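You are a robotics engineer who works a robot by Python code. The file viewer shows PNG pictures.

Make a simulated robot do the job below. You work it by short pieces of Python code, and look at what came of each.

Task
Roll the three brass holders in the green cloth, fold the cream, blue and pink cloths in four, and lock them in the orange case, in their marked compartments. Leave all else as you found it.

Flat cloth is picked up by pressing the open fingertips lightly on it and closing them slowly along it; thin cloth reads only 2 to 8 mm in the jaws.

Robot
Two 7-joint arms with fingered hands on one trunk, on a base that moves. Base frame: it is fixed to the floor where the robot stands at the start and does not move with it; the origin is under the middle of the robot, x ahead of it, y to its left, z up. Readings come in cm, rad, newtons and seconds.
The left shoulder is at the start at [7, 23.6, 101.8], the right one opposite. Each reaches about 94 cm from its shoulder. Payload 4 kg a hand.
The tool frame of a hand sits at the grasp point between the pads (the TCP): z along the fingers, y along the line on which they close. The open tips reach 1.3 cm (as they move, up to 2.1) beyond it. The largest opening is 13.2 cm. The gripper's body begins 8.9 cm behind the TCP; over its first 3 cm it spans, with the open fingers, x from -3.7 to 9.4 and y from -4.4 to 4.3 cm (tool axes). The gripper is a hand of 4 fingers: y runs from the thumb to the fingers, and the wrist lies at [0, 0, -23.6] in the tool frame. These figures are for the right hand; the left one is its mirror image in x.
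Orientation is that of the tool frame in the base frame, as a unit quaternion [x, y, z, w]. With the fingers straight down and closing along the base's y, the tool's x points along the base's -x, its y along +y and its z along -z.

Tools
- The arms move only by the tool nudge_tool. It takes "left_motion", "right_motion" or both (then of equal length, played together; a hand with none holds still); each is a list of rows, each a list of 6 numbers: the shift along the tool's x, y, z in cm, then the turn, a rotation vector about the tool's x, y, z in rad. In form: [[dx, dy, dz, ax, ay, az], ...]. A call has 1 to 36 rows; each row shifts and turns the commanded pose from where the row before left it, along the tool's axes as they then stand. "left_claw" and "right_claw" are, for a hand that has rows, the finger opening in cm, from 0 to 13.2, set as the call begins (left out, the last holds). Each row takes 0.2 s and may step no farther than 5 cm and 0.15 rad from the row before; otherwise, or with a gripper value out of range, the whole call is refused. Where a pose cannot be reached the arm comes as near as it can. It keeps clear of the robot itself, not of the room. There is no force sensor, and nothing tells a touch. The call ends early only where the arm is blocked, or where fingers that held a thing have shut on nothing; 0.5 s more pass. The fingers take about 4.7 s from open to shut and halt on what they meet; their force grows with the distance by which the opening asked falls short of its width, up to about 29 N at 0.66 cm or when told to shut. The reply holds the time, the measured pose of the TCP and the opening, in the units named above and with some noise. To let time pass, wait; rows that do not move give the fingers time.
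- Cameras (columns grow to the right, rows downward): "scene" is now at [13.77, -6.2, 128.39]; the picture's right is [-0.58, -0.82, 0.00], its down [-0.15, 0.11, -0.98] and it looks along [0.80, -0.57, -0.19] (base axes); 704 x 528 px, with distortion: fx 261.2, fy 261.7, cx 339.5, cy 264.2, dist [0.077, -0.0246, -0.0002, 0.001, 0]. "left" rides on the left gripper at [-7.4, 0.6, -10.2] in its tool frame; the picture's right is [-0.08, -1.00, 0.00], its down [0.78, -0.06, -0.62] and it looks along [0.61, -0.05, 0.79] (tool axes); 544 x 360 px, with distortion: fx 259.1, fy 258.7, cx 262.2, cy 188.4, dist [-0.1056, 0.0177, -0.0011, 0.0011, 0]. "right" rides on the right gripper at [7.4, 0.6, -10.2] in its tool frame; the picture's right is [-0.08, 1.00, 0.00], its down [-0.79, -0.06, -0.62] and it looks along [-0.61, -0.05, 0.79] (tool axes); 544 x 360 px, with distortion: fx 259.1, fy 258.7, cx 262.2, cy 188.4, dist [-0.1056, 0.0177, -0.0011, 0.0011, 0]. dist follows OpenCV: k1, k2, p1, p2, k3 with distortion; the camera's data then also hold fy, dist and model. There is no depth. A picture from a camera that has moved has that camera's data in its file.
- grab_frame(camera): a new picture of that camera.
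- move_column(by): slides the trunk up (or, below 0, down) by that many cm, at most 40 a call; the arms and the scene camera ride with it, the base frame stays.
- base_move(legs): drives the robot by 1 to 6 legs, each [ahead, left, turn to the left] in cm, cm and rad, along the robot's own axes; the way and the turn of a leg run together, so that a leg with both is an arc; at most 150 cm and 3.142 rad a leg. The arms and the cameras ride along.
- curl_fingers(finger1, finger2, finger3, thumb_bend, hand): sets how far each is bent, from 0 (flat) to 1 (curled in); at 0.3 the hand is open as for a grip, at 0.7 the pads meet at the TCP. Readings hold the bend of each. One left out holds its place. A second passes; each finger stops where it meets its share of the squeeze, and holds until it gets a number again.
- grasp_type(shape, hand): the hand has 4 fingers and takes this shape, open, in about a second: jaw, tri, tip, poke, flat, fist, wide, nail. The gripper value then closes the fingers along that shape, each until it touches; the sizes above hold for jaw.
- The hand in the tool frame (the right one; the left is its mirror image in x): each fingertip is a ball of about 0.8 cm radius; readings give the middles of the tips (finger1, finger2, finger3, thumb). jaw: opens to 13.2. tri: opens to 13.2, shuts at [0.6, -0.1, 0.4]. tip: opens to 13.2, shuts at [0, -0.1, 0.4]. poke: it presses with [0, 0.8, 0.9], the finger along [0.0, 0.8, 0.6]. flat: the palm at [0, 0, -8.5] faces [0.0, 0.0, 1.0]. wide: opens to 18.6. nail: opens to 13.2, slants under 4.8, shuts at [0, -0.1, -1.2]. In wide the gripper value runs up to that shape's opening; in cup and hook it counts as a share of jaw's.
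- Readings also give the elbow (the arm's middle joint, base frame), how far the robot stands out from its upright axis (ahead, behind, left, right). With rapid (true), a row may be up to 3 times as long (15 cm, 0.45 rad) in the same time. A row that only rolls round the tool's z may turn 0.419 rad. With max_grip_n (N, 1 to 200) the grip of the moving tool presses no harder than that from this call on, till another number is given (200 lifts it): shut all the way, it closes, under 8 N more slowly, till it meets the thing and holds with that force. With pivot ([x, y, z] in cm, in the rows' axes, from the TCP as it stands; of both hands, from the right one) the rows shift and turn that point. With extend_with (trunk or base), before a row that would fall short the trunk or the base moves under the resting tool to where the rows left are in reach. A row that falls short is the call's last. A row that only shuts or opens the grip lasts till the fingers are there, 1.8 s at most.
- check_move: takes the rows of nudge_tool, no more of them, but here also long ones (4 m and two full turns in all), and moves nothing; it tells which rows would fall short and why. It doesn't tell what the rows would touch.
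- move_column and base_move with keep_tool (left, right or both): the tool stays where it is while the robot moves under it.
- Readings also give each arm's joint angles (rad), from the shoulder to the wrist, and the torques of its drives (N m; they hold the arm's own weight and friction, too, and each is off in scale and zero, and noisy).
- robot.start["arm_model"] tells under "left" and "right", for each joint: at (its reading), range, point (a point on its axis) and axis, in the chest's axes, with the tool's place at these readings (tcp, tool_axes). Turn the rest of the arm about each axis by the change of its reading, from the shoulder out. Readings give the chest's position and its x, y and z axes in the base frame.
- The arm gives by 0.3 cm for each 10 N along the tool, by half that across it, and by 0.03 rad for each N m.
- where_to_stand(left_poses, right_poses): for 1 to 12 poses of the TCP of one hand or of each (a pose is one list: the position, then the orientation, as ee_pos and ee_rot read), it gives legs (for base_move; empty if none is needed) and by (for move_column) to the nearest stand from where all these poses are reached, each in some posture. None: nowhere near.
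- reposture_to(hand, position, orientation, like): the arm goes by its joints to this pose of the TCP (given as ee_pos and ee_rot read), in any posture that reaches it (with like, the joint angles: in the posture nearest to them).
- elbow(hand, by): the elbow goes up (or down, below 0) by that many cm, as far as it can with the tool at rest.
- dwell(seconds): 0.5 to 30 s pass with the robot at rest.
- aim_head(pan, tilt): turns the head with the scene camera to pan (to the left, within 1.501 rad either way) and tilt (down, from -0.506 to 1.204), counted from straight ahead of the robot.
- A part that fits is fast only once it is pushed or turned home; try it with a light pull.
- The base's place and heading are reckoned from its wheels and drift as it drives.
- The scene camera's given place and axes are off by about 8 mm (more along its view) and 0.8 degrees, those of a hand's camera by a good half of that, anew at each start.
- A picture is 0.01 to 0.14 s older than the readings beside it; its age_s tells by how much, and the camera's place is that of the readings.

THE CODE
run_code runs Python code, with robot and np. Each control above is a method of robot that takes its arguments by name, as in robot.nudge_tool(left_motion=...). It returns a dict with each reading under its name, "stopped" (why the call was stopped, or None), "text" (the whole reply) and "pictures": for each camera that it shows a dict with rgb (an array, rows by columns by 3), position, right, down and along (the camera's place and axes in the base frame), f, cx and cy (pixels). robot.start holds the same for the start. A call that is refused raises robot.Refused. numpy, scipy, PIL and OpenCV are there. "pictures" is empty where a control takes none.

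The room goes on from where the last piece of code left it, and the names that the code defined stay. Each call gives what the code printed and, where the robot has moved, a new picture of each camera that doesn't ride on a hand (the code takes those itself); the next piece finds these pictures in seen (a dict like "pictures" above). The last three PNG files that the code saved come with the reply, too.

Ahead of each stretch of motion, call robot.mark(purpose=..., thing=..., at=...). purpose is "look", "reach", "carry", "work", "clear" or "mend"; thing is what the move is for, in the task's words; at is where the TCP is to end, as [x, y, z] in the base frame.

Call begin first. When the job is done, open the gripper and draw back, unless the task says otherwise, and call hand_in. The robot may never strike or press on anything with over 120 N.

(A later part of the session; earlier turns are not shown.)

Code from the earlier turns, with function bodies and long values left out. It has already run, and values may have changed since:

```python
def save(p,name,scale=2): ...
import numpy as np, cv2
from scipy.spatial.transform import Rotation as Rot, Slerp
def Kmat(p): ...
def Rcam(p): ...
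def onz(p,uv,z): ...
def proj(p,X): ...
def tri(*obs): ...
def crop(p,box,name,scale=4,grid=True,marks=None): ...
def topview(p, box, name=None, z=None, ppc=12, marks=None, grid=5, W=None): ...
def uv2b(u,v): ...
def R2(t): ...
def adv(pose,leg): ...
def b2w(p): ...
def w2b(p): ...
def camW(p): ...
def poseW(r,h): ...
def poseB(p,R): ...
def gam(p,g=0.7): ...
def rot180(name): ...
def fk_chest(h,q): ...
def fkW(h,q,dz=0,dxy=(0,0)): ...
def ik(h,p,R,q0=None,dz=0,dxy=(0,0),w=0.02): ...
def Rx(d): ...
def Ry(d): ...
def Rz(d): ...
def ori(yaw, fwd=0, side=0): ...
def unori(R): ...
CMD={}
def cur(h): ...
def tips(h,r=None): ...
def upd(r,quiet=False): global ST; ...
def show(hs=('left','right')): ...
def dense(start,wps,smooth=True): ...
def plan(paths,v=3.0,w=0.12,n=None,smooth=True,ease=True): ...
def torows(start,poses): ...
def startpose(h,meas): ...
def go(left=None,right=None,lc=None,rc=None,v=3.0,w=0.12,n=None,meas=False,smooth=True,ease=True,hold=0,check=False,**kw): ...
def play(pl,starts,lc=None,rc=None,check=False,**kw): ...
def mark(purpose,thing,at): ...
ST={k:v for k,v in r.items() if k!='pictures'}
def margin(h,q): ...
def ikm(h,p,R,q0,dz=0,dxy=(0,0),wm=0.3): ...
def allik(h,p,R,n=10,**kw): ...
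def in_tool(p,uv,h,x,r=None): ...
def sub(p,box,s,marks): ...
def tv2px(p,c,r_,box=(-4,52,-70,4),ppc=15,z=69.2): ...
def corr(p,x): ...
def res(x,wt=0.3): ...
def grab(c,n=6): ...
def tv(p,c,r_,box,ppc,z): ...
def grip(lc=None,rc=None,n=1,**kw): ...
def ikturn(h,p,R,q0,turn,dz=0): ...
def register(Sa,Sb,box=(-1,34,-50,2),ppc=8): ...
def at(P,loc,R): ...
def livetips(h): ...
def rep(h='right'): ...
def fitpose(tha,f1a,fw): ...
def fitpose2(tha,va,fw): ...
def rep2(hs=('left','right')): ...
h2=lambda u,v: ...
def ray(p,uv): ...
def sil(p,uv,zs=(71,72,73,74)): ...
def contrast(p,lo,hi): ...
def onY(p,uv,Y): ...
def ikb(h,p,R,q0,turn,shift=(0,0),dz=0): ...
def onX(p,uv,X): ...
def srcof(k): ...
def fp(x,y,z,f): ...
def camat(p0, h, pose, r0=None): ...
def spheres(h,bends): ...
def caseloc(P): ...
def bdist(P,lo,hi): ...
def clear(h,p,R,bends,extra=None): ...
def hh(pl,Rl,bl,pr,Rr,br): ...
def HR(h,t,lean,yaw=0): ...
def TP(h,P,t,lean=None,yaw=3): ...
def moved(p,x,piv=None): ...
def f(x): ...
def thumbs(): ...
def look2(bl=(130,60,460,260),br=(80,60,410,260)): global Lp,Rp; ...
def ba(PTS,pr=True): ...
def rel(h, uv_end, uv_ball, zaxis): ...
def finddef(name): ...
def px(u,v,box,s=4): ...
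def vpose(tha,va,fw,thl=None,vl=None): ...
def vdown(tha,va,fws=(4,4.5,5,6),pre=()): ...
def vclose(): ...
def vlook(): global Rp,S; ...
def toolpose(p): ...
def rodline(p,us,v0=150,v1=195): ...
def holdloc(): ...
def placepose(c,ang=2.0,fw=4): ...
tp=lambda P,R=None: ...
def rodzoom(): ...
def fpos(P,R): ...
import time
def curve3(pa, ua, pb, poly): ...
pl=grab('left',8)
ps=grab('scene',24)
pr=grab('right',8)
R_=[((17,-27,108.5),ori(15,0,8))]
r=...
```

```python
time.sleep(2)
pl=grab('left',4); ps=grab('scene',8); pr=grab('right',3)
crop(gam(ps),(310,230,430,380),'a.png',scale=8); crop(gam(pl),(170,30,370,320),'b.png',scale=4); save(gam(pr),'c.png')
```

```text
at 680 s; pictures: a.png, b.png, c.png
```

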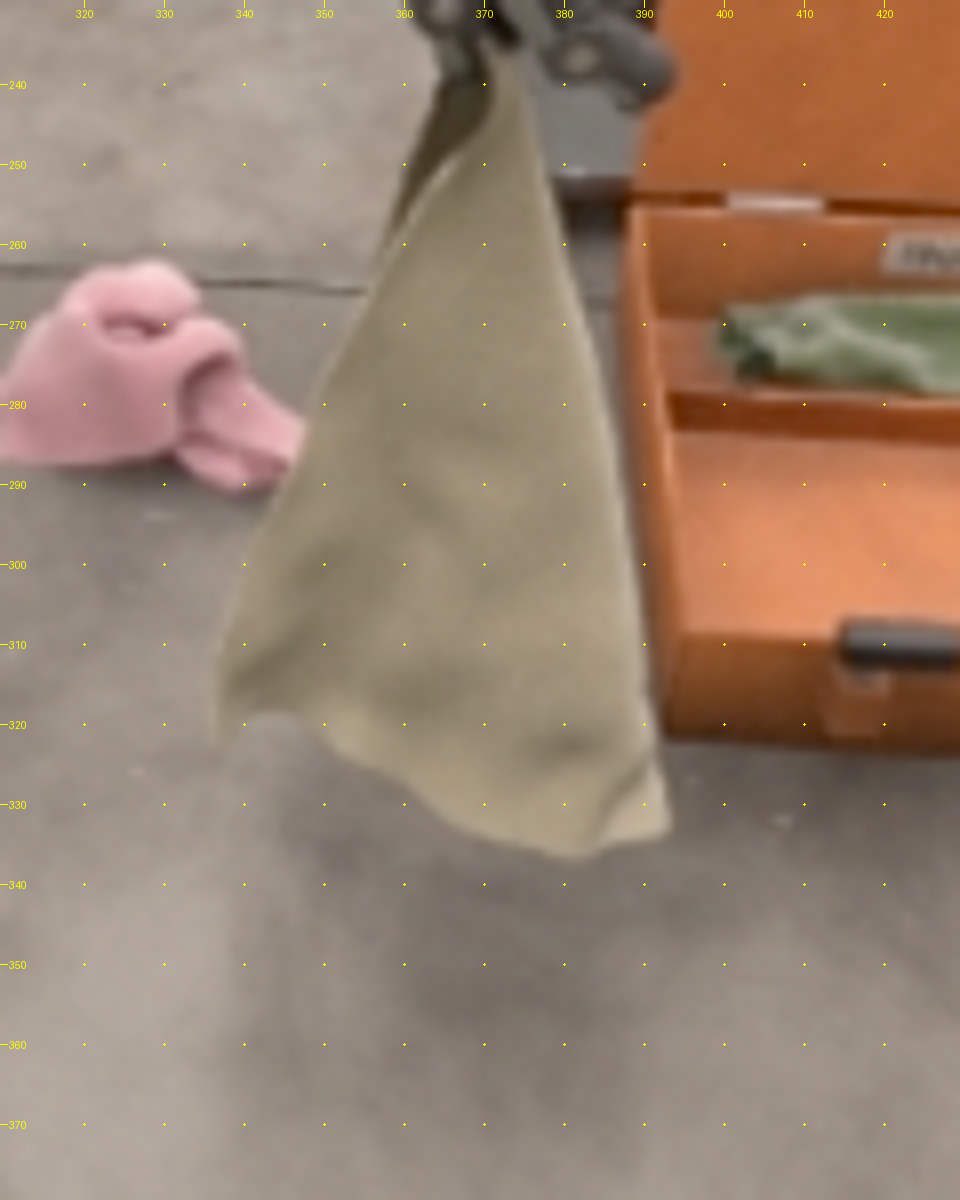

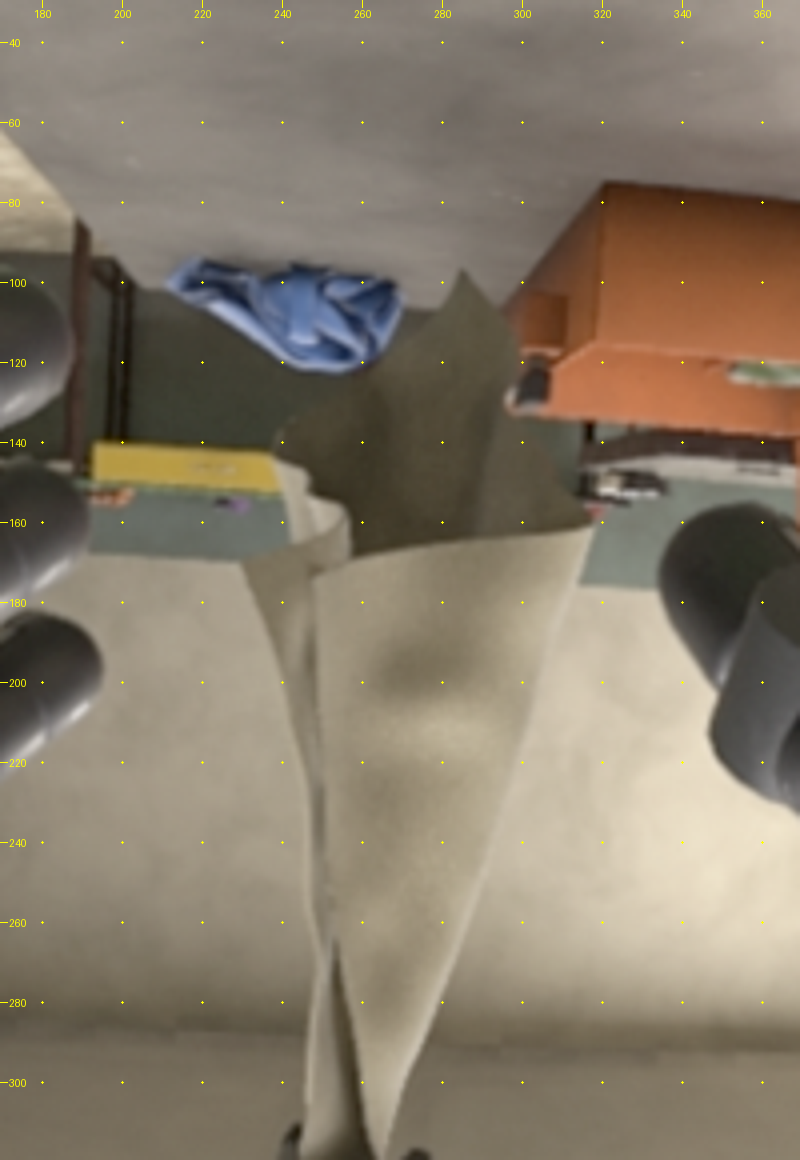

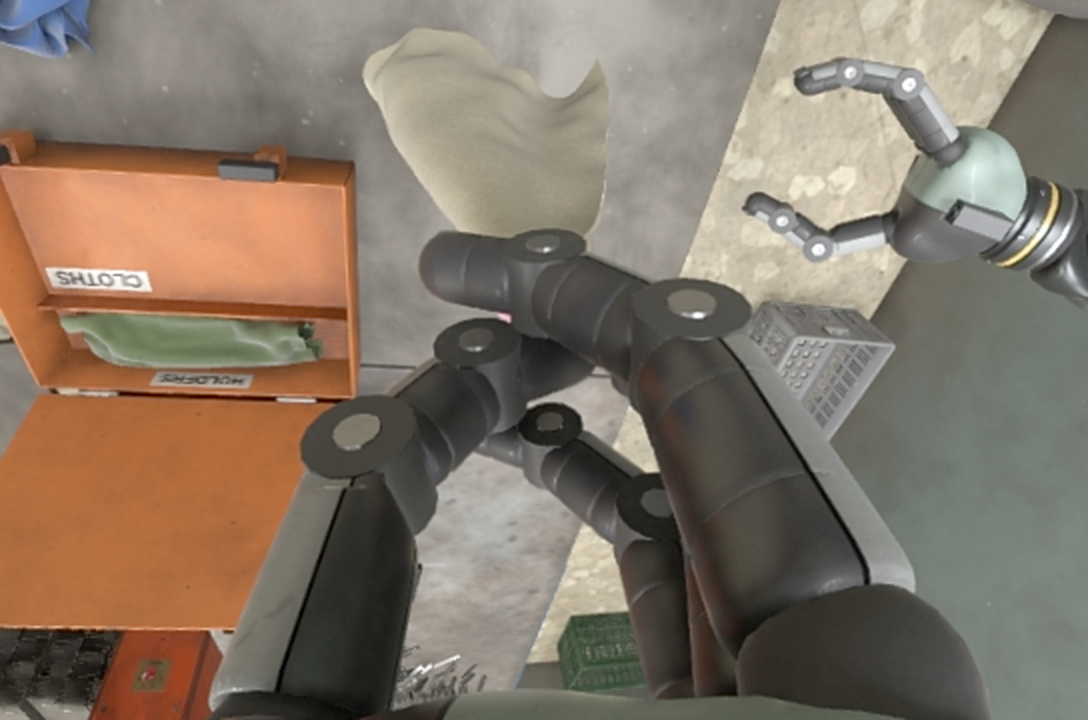

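```python
print('R corner',tri((pl,(229.8,170)),(ps,(336,324)),(pr,(299,29))))
qR=np.array(ST['right_joint angles']); qL=np.array(ST['left_joint angles'])
q=qR
for p,R in [((17,-27,108.5),ori(-45,0,0)),((16,-28,99),ori(-60,0,10)),((16,-28,99),ori(-75,0,10)),((16,-28,99),ori(-90,0,10)),((27,-28,79),ori(-70,0,10)),((27,-28,79),ori(-90,0,10)),((10,-28,73),ori(-60,45,10)),((10,-28,73),ori(-75,45,10)),((10,-28,73),ori(-90,45,10)),((10,-28,73),ori(-90,35,25))]:
    q,e=ikm('right',np.array(p,float),R,q); print(p,unori(R),'e%.1f'%e,q.round(2))
```

```text
R corner (array([ 12.31, -20.27,  85.93]), [1.6, 1.4, 3.5])
(17, -27, 108.5) [-45.   0.   0.] e0.0 [ 2.49  0.18 -2.23  1.59 -1.12  0.89  2.16]
(16, -28, 99) [-60.   0.  10.] e0.0 [ 2.25  0.46 -2.08  1.82 -1.04  0.56  2.52]
(16, -28, 99) [-75.   0.  10.] e0.0 [ 2.2   0.48 -2.01  1.81 -1.12  0.54  2.75]
(16, -28, 99) [-90.   0.  10.] e0.0 [ 2.09  0.51 -1.86  1.78 -1.26  0.47  2.96]
(27, -28, 79) [-70.   0.  10.] e0.0 [ 1.71  0.3  -2.06  1.26 -1.02  0.35  2.32]
(27, -28, 79) [-90.   0.  10.] e0.0 [ 1.67  0.32 -1.98  1.24 -1.09  0.3   2.62]
(10, -28, 73) [-60.  45.  10.] e0.0 [ 1.05  0.65 -1.79  2.2  -0.67 -1.41  2.07]
(10, -28, 73) [-75.  45.  10.] e0.0 [ 1.06  0.67 -1.82  2.21 -0.53 -1.41  2.21]
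(10, -28, 73) [-90.  45.  10.] e0.0 [ 1.07  0.69 -1.89  2.21 -0.24 -1.41  2.23]
(10, -28, 73) [-90.  35.  25.] e0.0 [ 0.59  0.89 -1.3   2.23 -0.34 -1.01  2.06]
at 680 s; pictures: none, as the robot has not moved
```

```python
def zx(z,x):
    z=np.array(z,float); z/=np.linalg.norm(z); x=np.array(x,float); x=x-z*(x@z); x/=np.linalg.norm(x); return np.stack([x,np.cross(z,x),z],1)
RLg=zx((0.28,-0.95,-0.1),(0,0,1))
R_=[((17,-27,108.5),ori(-30,0,3))]; L=[((15.2,-9.5,88),RLg)]
r=go(left=L,right=R_,w=0.09,check=True)
if 'every row' in r['text']:
    mark('reach','cream cloth',(18,-20,87))
    r=go(left=L,right=R_,w=0.09,lc=4.5,hold=6); show()
time.sleep(3)
pl=grab('left',4); ps=grab('scene',8); pr=grab('right',3)
crop(gam(ps),(290,220,420,370),'a.png',scale=8); crop(gam(pl),(150,30,390,320),'b.png',scale=4); save(gam(pr),'c.png')
```

```text
10 rows: every row is in reach
left fingertips at the last pose, as now bent (base frame): [[55.1, -31.1, 85.7], [55.4, -31.1, 88.0], [55.6, -31.2, 90.3], [56.4, -22.5, 88.0]]
right fingertips at the last pose, as now bent (base frame): [[71.0, -34.6, 108.7], [71.1, -30.9, 107.5], [74.7, -31.9, 108.6], [71.5, -31.4, 108.8]]
left [15.23 -9.52 88.06] [ 91.6  16.3 -84.1] w 4.58 q [1.051, 1.122, -1.632, 1.808, 0.073, 0.649, -0.515] tau [15.06, 5.16, 10.02, 1.89, 1.8, 0.54, 0.03]
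   tips [[12.43, -10.65, 85.72], [12.41, -10.83, 87.98], [12.52, -11.12, 90.3], [18.4, -8.9, 88.02]] bend [0.57, 0.56, 0.57, 0.56]
right [ 16.98 -26.93 108.48] [-29.8  -0.2   2.8] w 0.0 q [2.416, 0.258, -2.093, 1.587, -1.243, 0.817, 1.859] tau [17.69, 1.44, 5.91, -5.23, 0.14, 0.0, -0.06]
   tips [[14.33, -26.93, 108.7], [17.7, -25.49, 107.49], [18.25, -29.22, 108.56], [17.39, -26.14, 108.81]] bend [0.79, 0.63, 0.8, 0.95]
t 683.7 chest z 115.76
at 684 s; pictures: scene, a.png, b.png, c.png
```

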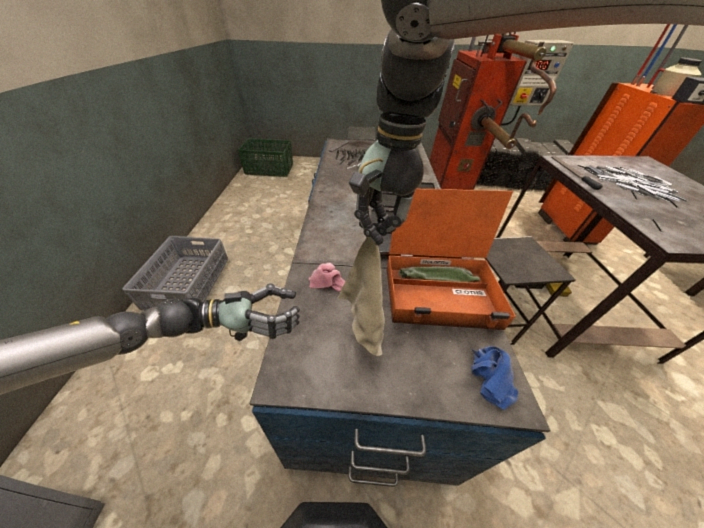

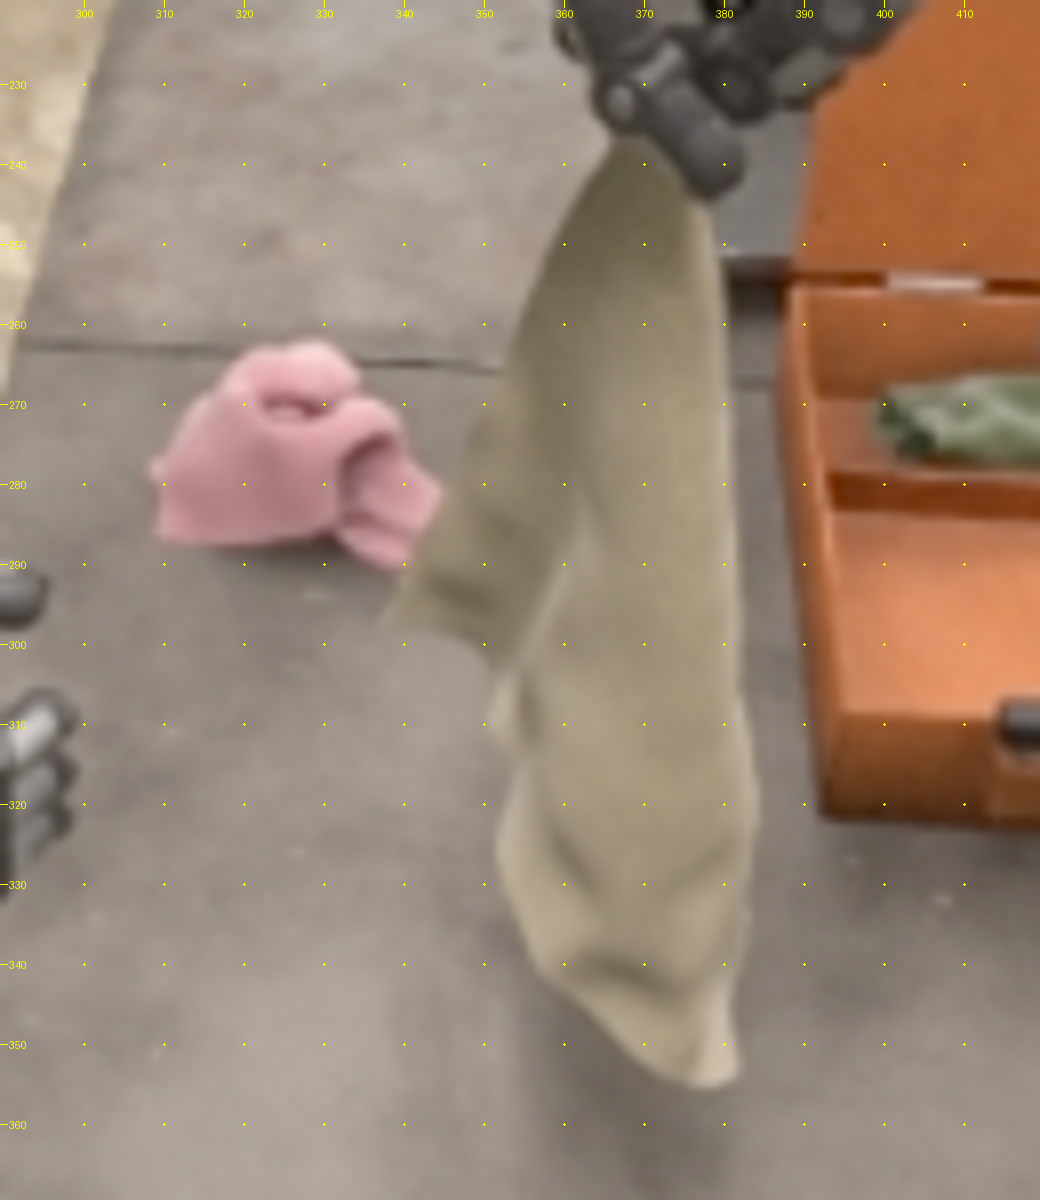

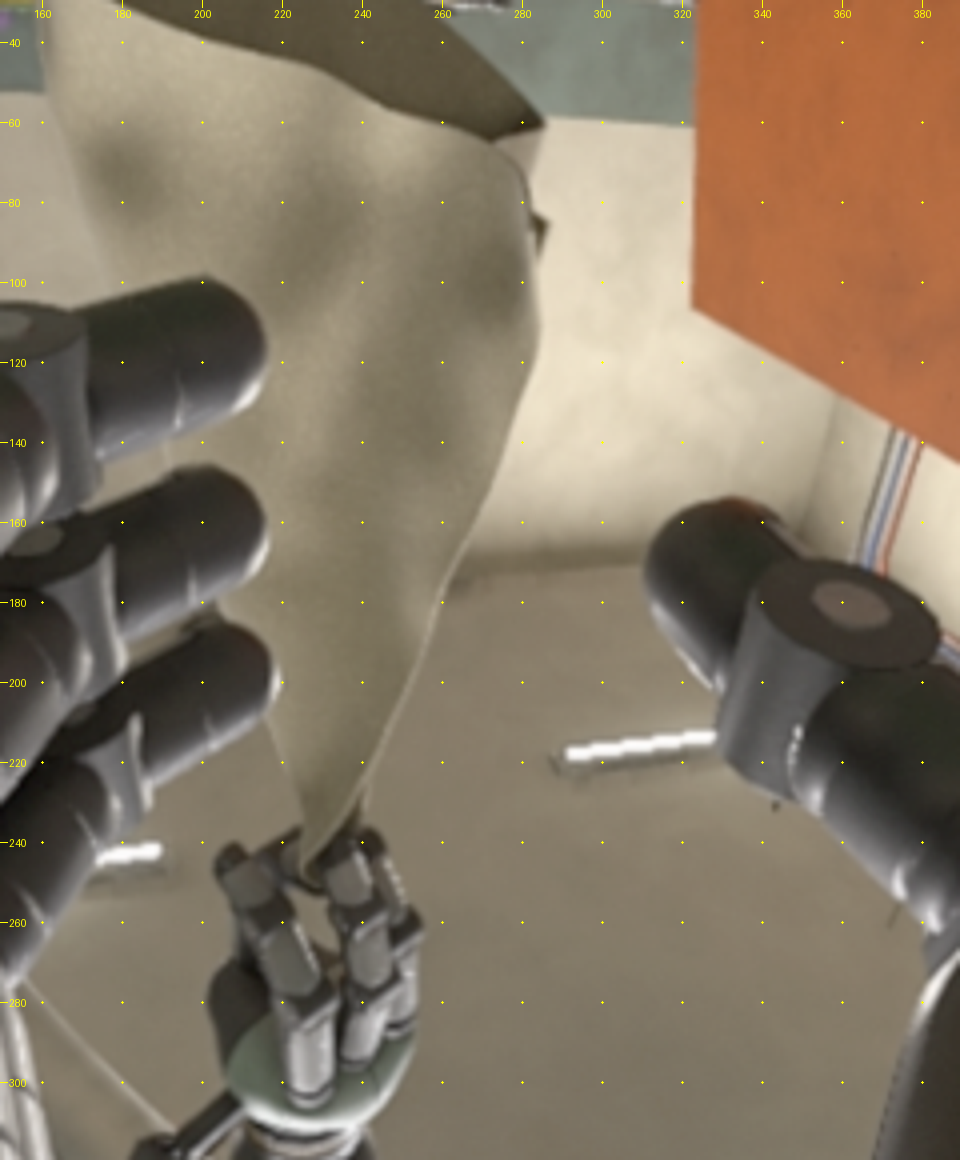

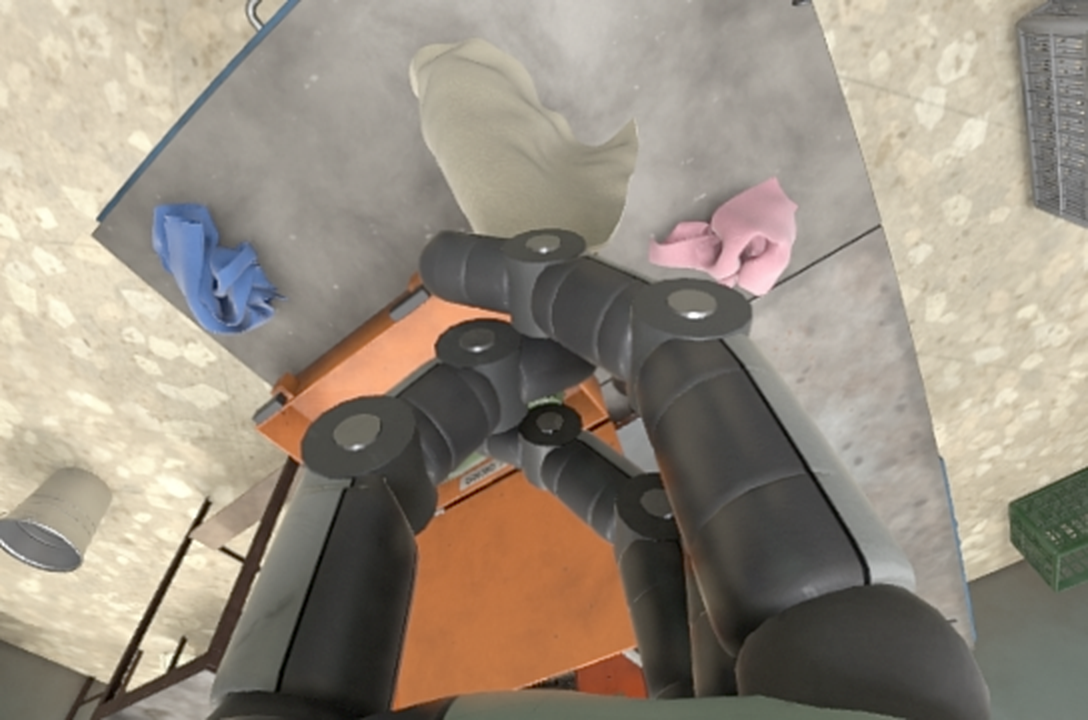

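```python
S,e=tri((ps,(337,298)),(pr,(317.7,59))); print(S,e,proj(pl,S))
crop(contrast(pl,40,190),(250,50,310,160),'a.png',scale=10,marks=proj(pl,S))
crop(contrast(pr,60,200),(260,45,335,130),'b.png',scale=10)
h1l=[(283,100),(284,113),(277,137),(268,160),(258,185)]
for u in [(340,291),(344,283),(348,274)]: print('h1',curve3(ps,u,pl,h1l),curve3(ps,u,pr,[(317.7,59),(319,72),(315,95),(308,115)]))
for u in [(341,298),(345,299),(350,300)]: print('h2',curve3(ps,u,pl,[(283,105),(281,85),(279,72),(272,65),(260,60)]),curve3(ps,u,pr,[(317.7,59),(309,67),(300,71),(289,71)]))
```

```text
[ 20.57 -19.71  84.63] [0.9, 2.0] [[293.04  70.86]]
h1 (array([ 20.33, -20.22,  87.71]), 0.1) (array([ 19.43, -20.27,  88.75]), 1.0)
h1 (array([ 20.43, -21.12,  90.55]), 0.2) (array([ 20.13, -21.13,  90.88]), 0.1)
h1 (array([ 19.89, -21.97,  94.2 ]), 0.1) (array([ 19.68, -21.97,  94.42]), 0.1)
h2 (array([ 19.89, -20.53,  85.61]), 0.2) (array([ 20.6 , -20.49,  84.75]), 0.0)
h2 (array([ 20.09, -21.52,  85.09]), 0.1) (array([ 20.89, -21.49,  84.1 ]), 0.2)
h2 (array([ 20.11, -22.77,  84.82]), 0.2) (array([ 20.46, -22.77,  84.39]), 0.1)
at 684 s; pictures: a.png, b.png
```

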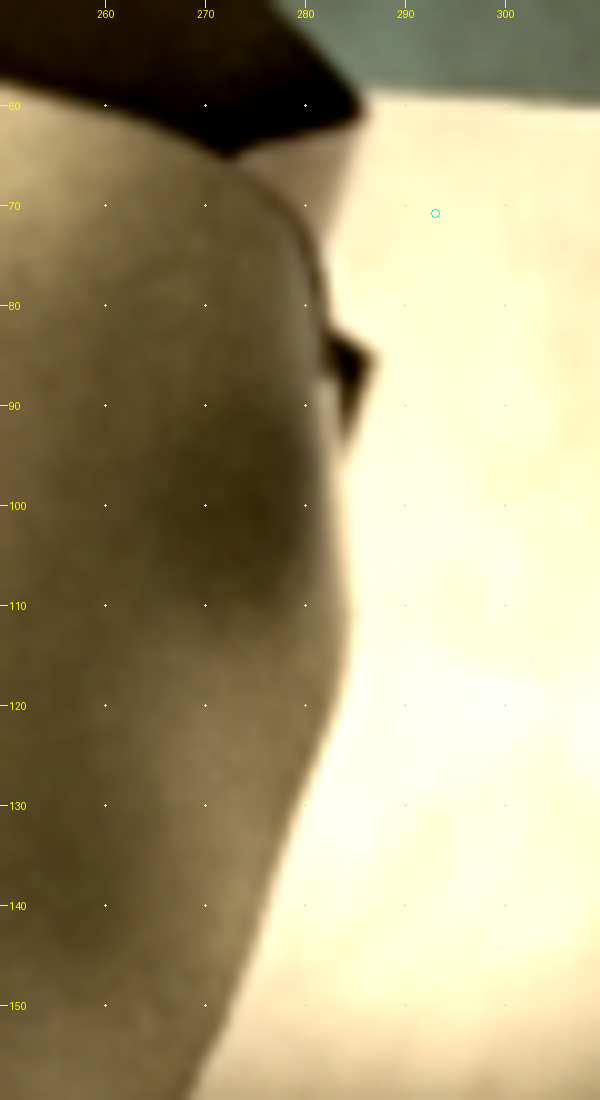

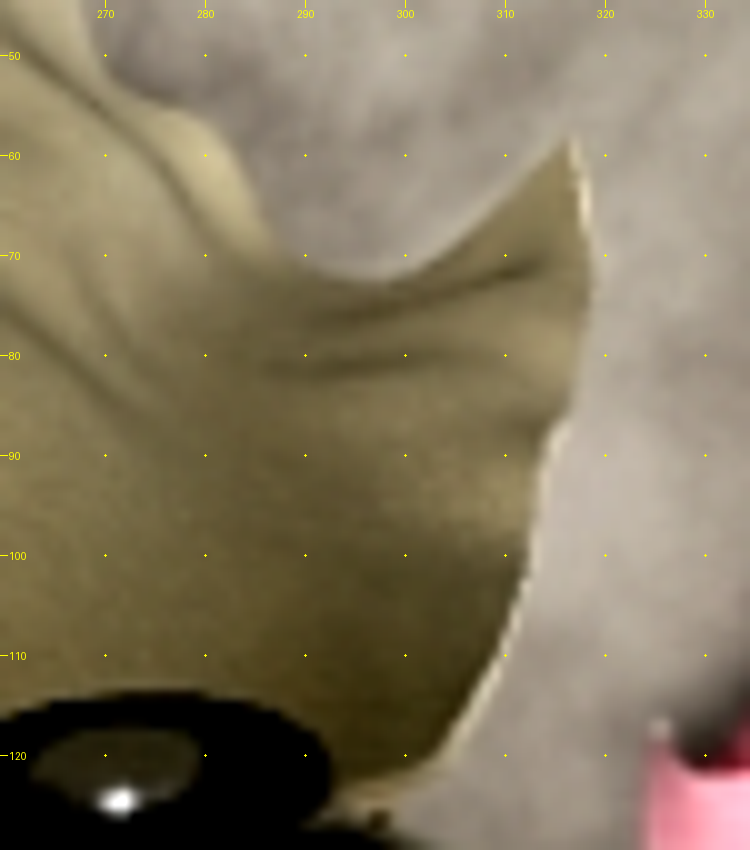

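```python
S,e=tri((ps,(337,298)),(pl,(282.3,88))); print(S,e)
RLg=zx((0.15,-0.97,-0.15),(0.1,0,1))
T=S+np.array([0.35,-1.45,0.85]); G=T-0.5*RLg[:,2]; print(G)
w=[(G-4*RLg[:,2],RLg),(G,RLg,1.0)]
r=go(left=w,v=2,check=True)
if 'every row' in r['text']:
    mark('reach','cream cloth',G)
    r=go(left=w,v=2,lc=3.0,hold=1); show(['left'])
    pl=grab('left',3); ps=grab('scene',6); pr=grab('right',3)
    crop(gam(ps),(290,250,400,340),'a.png',scale=10); crop(gam(pl),(170,70,370,270),'b.png',scale=5); crop(gam(pr),(250,20,400,140),'c.png',scale=7)
```

```text
[ 19.66 -19.52  85.91] [0.3, 1.1]
[ 19.94 -20.48  86.83]
10 rows: every row is in reach
left fingertips at the last pose, as now bent (base frame): [[66.7, -30.0, 84.8], [67.1, -30.0, 87.1], [67.5, -29.8, 89.3], [68.4, -23.9, 86.5]]
left [ 19.97 -20.56  86.9 ] [ 96.7   8.5 -81.5] w 2.98 q [1.141, 0.789, -1.639, 1.599, -0.059, 0.623, -0.414] tau [19.6, 2.33, 10.07, 2.14, 1.7, 0.57, -0.02]
   tips [[17.5, -21.28, 84.79], [17.75, -21.39, 87.1], [17.98, -21.8, 89.34], [22.39, -20.46, 86.64]] bend [0.61, 0.61, 0.61, 0.61]
t 686.7 chest z 115.72
at 688 s; pictures: scene, a.png, b.png, c.png
```

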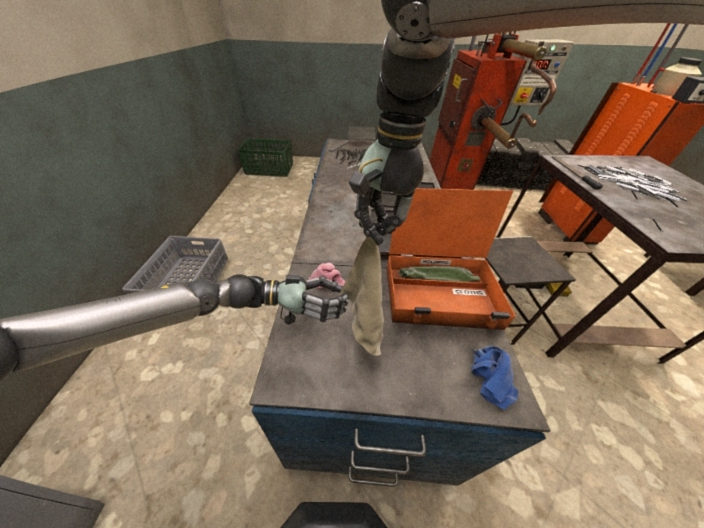

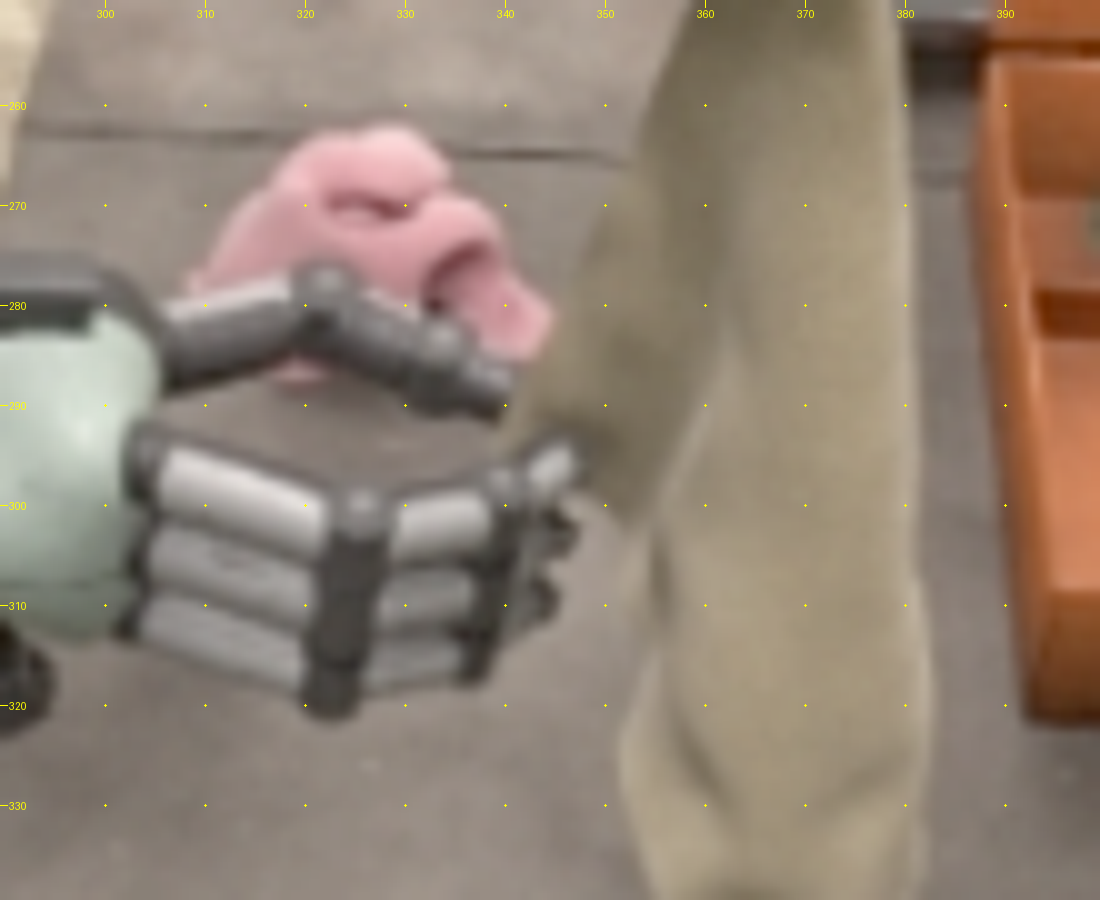

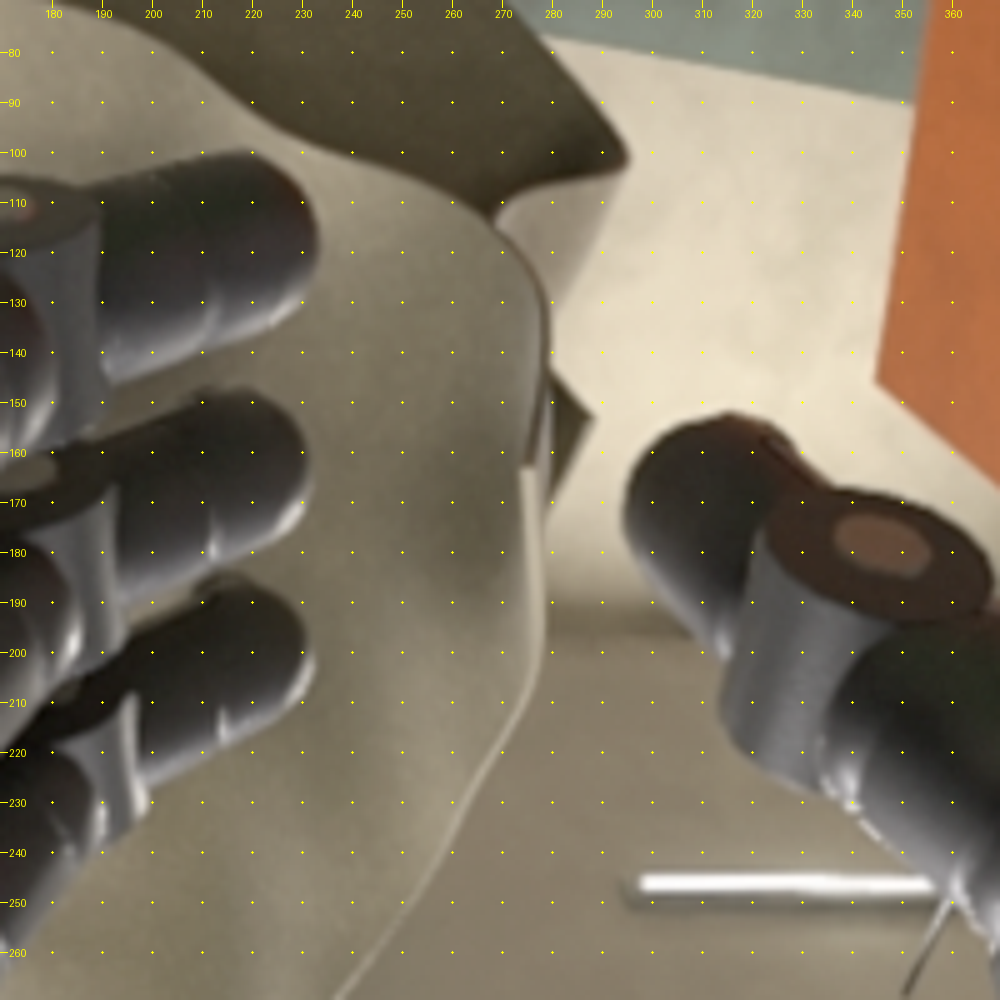

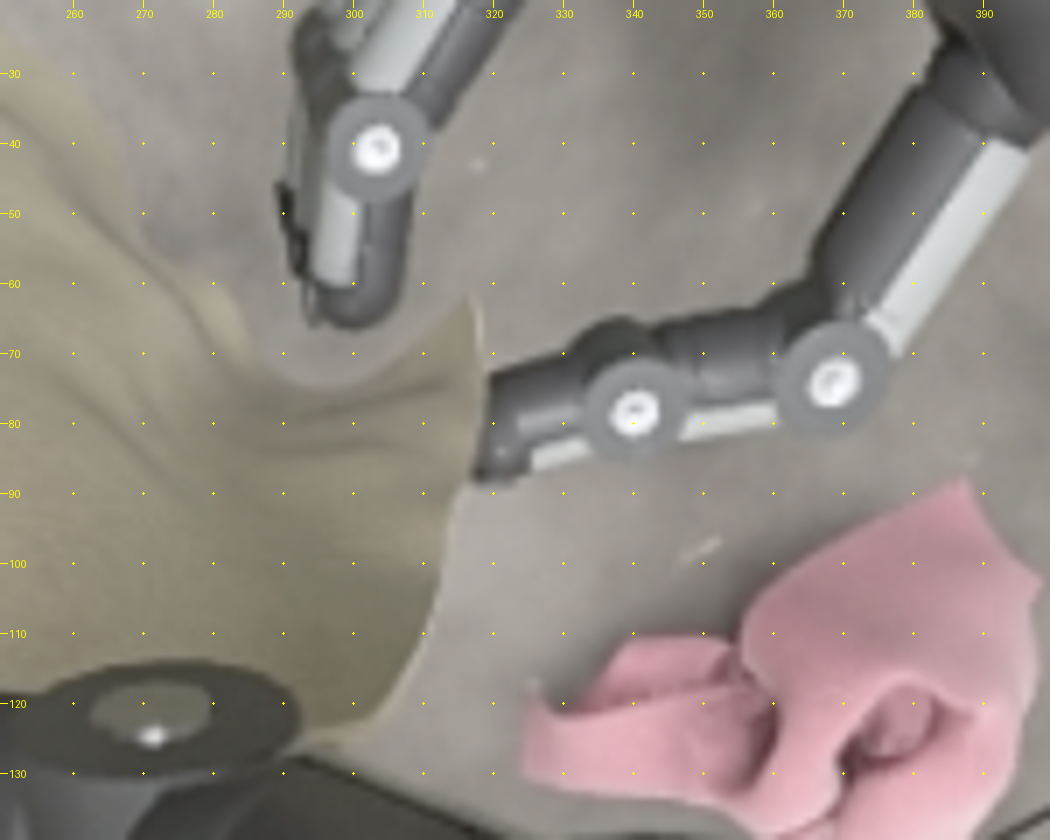

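```python
def movecam(p,old,new):
    # the same hand camera at another hand pose
    (p0,R0),(p1,R1)=old,new; T=R1@R0.T; q=dict(p)
    q['position']=T@(np.array(p['position'])-p0)+p1
    for k in ('right','down','along'): q[k]=T@np.array(p[k])
    return q
plo=movecam(pl,cur('left'),(np.array([15.23,-9.52,88.06]),ori(91.6,16.3,-84.1)))
A,e=tri((plo,(282.3,88)),(pl,(275,163))); print(A,e)
B,e=tri((plo,(287.3,85)),(pl,(288.5,153))); print(B,e)
P,R=cur('left'); print(R.T@(A-P),R.T@(B-P))
A2,e=tri((ps,(337,298)),(pl,(275,163)),(pr,(317,61))); print(A2,e,R.T@(A2-P))
```

```text
[ 20.29 -20.54  86.2 ] [1.7, 3.2]
[ 21.33 -21.96  86.18] [1.7, 3.0]
[-0.66 -0.39  0.13] [-0.38 -1.18  1.68]
[ 20.14 -19.88  85.75] [1.9, 5.0, 4.2] [-1.2  -0.4  -0.48]
at 688 s; pictures: none, as the robot has not moved
```

```python
P,R=CMD['left']
r=go(left=[(P-0.2*R[:,2]+0.3*(-R[:,1])*0,R)],lc=0,n=2,hold=6,max_grip_n=12); show(['left'])
pl=grab('left',3); ps=grab('scene',6); pr=grab('right',3)
crop(gam(ps),(290,250,400,340),'a.png',scale=10); crop(gam(pl),(170,70,370,270),'b.png',scale=5); crop(gam(pr),(250,20,400,140),'c.png',scale=7)
```

```text
left [ 19.96 -20.37  86.91] [ 96.7   8.5 -81.5] w 0.0 q [1.141, 0.792, -1.639, 1.599, -0.059, 0.627, -0.415] tau [19.36, 2.28, 10.2, 2.27, 1.75, 0.52, -0.01]
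   tips [[19.72, -20.56, 84.67], [19.21, -21.22, 86.93], [20.05, -21.21, 89.16], [20.76, -20.72, 86.8]] bend [0.73, 0.69, 0.72, 0.7]
t 692.9 chest z 115.74
at 694 s; pictures: scene, a.png, b.png, c.png
```

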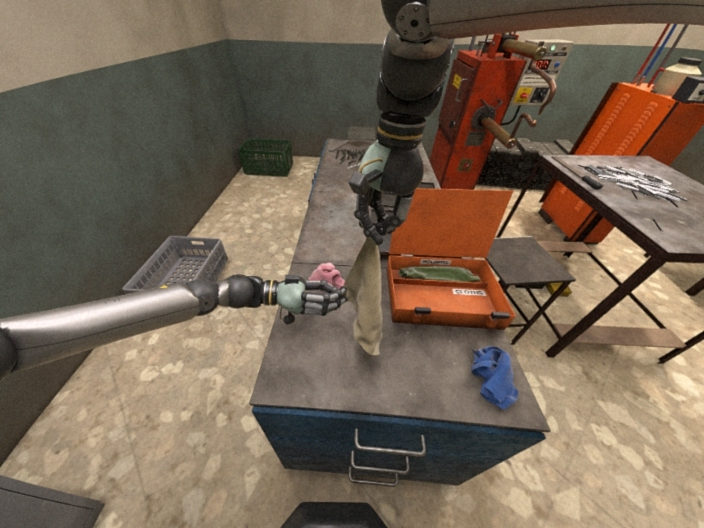

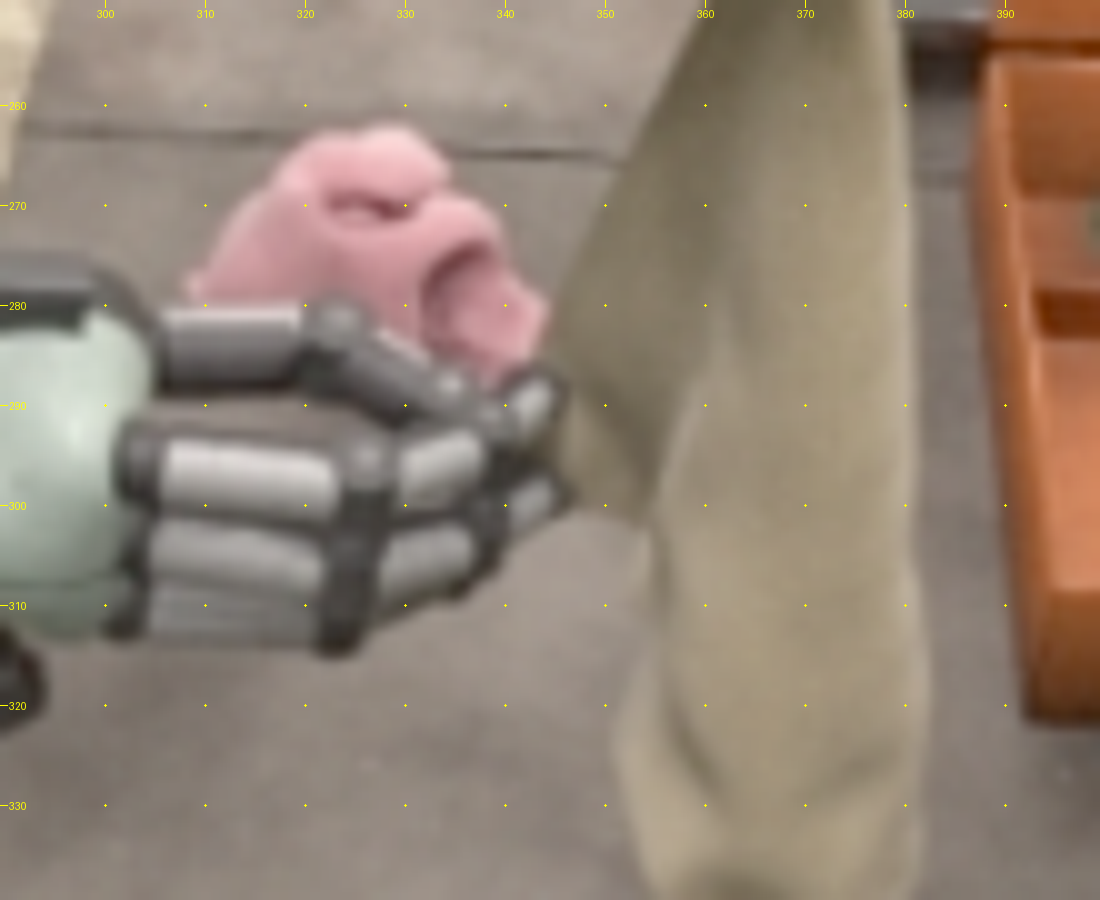

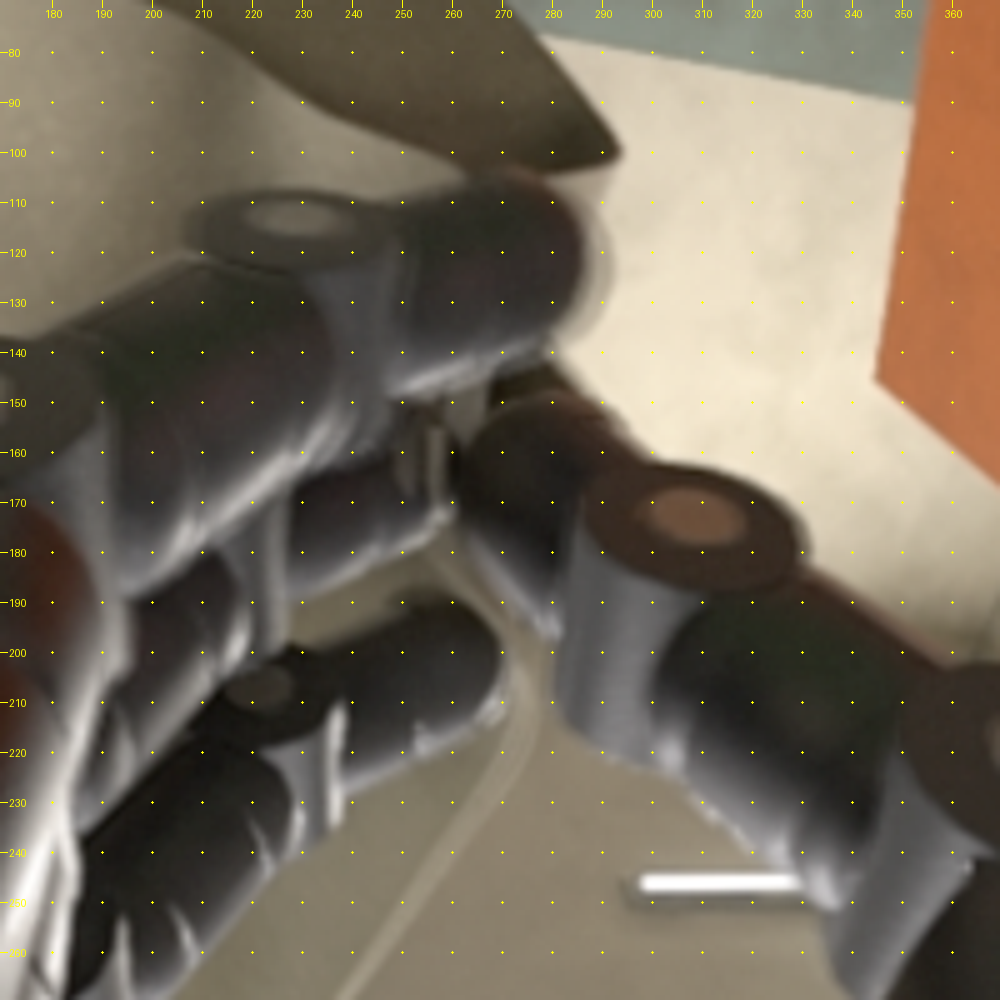

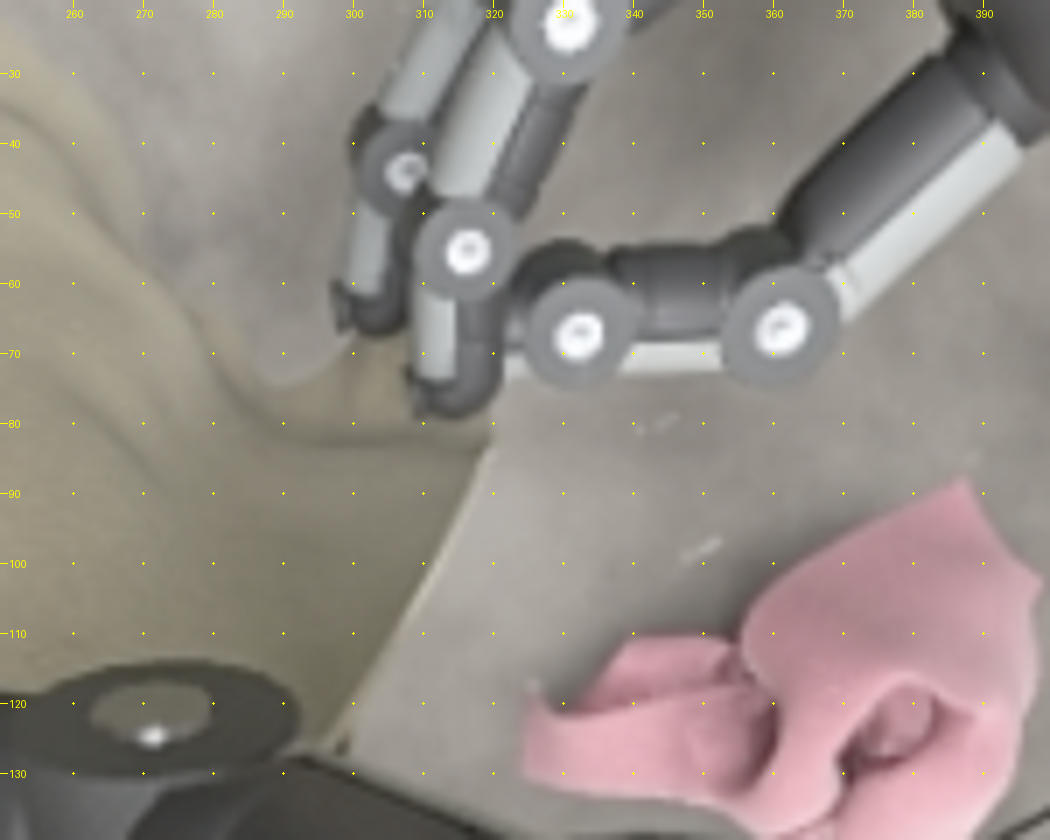

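```python
oL=np.array([0,0,0.6]); oR=np.array([0,1.15,0.3])
def pinchpts(): 
    (a,A),(b,B)=startpose('left',False),startpose('right',False); return a+A@oL,b+B@oR
def swing(mid1,d1,RL1,RR1,n=6):
    a,b=pinchpts(); m0=(a+b)/2; d0=a-b; L0=np.linalg.norm(d0); d1=np.array(d1,float); L1=np.linalg.norm(d1)
    rv=np.cross(d0/L0,d1/L1); ang=np.arctan2(np.linalg.norm(rv),d0@d1/L0/L1); rv=rv/(np.linalg.norm(rv)+1e-9)*ang
    SL=Slerp([0,1],Rot.from_matrix([startpose('left',False)[1],RL1])); SR=Slerp([0,1],Rot.from_matrix([startpose('right',False)[1],RR1]))
    L=[];R=[]
    for s in np.arange(1,n+1)/n:
        d=Rot.from_rotvec(rv*s).apply(d0/L0)*(L0+(L1-L0)*s); m=m0+(np.array(mid1)-m0)*s
        A=SL(s).as_matrix(); B=SR(s).as_matrix(); L.append((m+d/2-A@oL,A)); R.append((m-d/2-B@oR,B))
    return L,R
a,b=pinchpts(); print(a,b,np.linalg.norm(a-b)); print(livetips('left').round(2).tolist())
L,R_=swing((15,-17,98),(0,21.3,0),ori(90,0,-15),ori(-75,0,12))
print([hh(l[0],l[1],[.75,.7,.75,.7],r[0],r[1],[.8,.63,.8,.95]) for l,r in zip(L,R_)])
r=go(left=L,right=R_,v=2,w=0.1,check=True)
if 'every row' in r['text']:
    mark('work','cream cloth',L[-1][0])
    r=go(left=L,right=R_,v=2,w=0.1,hold=3); show()
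    time.sleep(3)
    pl=grab('left',3); ps=grab('scene',6); pr=grab('right',3)
    crop(gam(ps),(250,200,450,400),'a.png',scale=5); save(gam(pl),'b.png'); save(gam(pr),'c.png')
```

```text
[ 20.   -20.88  86.77] [ 17.57 -25.99 108.25] 22.21405639043698
[[20.28, -20.08, 84.6], [18.97, -21.32, 86.9], [20.28, -21.07, 89.1], [20.26, -20.53, 86.8]]
[17.6, 17.5, 17.5, 17.4, 14.6, 11.6]
13 rows: every row is in reach
left fingertips at the last pose, as now bent (base frame): [[50.6, -24.2, 97.8], [52.1, -26.8, 97.9], [54.4, -26.6, 98.8], [52.5, -25.4, 98.3]]
right fingertips at the last pose, as now bent (base frame): [[69.3, -36.4, 98.8], [71.8, -33.8, 97.2], [73.8, -37.2, 97.9], [72.0, -34.5, 98.6]]
left [14.97 -6.29 98.66] [ 90.1  -0.1 -15.2] w 0.0 q [2.101, 0.672, -1.904, 1.799, -1.23, 0.529, -0.454] tau [18.84, -2.46, 9.25, -3.42, 0.44, 0.2, -0.02]
   tips [[15.61, -4.13, 97.78], [13.88, -6.56, 97.87], [15.1, -8.68, 99.0], [15.15, -6.46, 98.3]] bend [0.76, 0.67, 0.74, 0.7]
right [ 13.86 -28.01  98.23] [-75.2   0.   12.1] w 0.0 q [2.159, 0.548, -1.932, 1.915, -1.133, 0.475, 2.81] tau [18.43, -1.43, 8.12, -3.7, 0.38, 0.01, -0.13]
   tips [[12.01, -26.2, 98.83], [15.35, -27.34, 97.29], [13.13, -30.5, 97.89], [14.79, -27.79, 98.62]] bend [0.79, 0.63, 0.8, 0.95]
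t 700.9 chest z 115.77
at 703 s; pictures: scene, a.png, b.png, c.png
```

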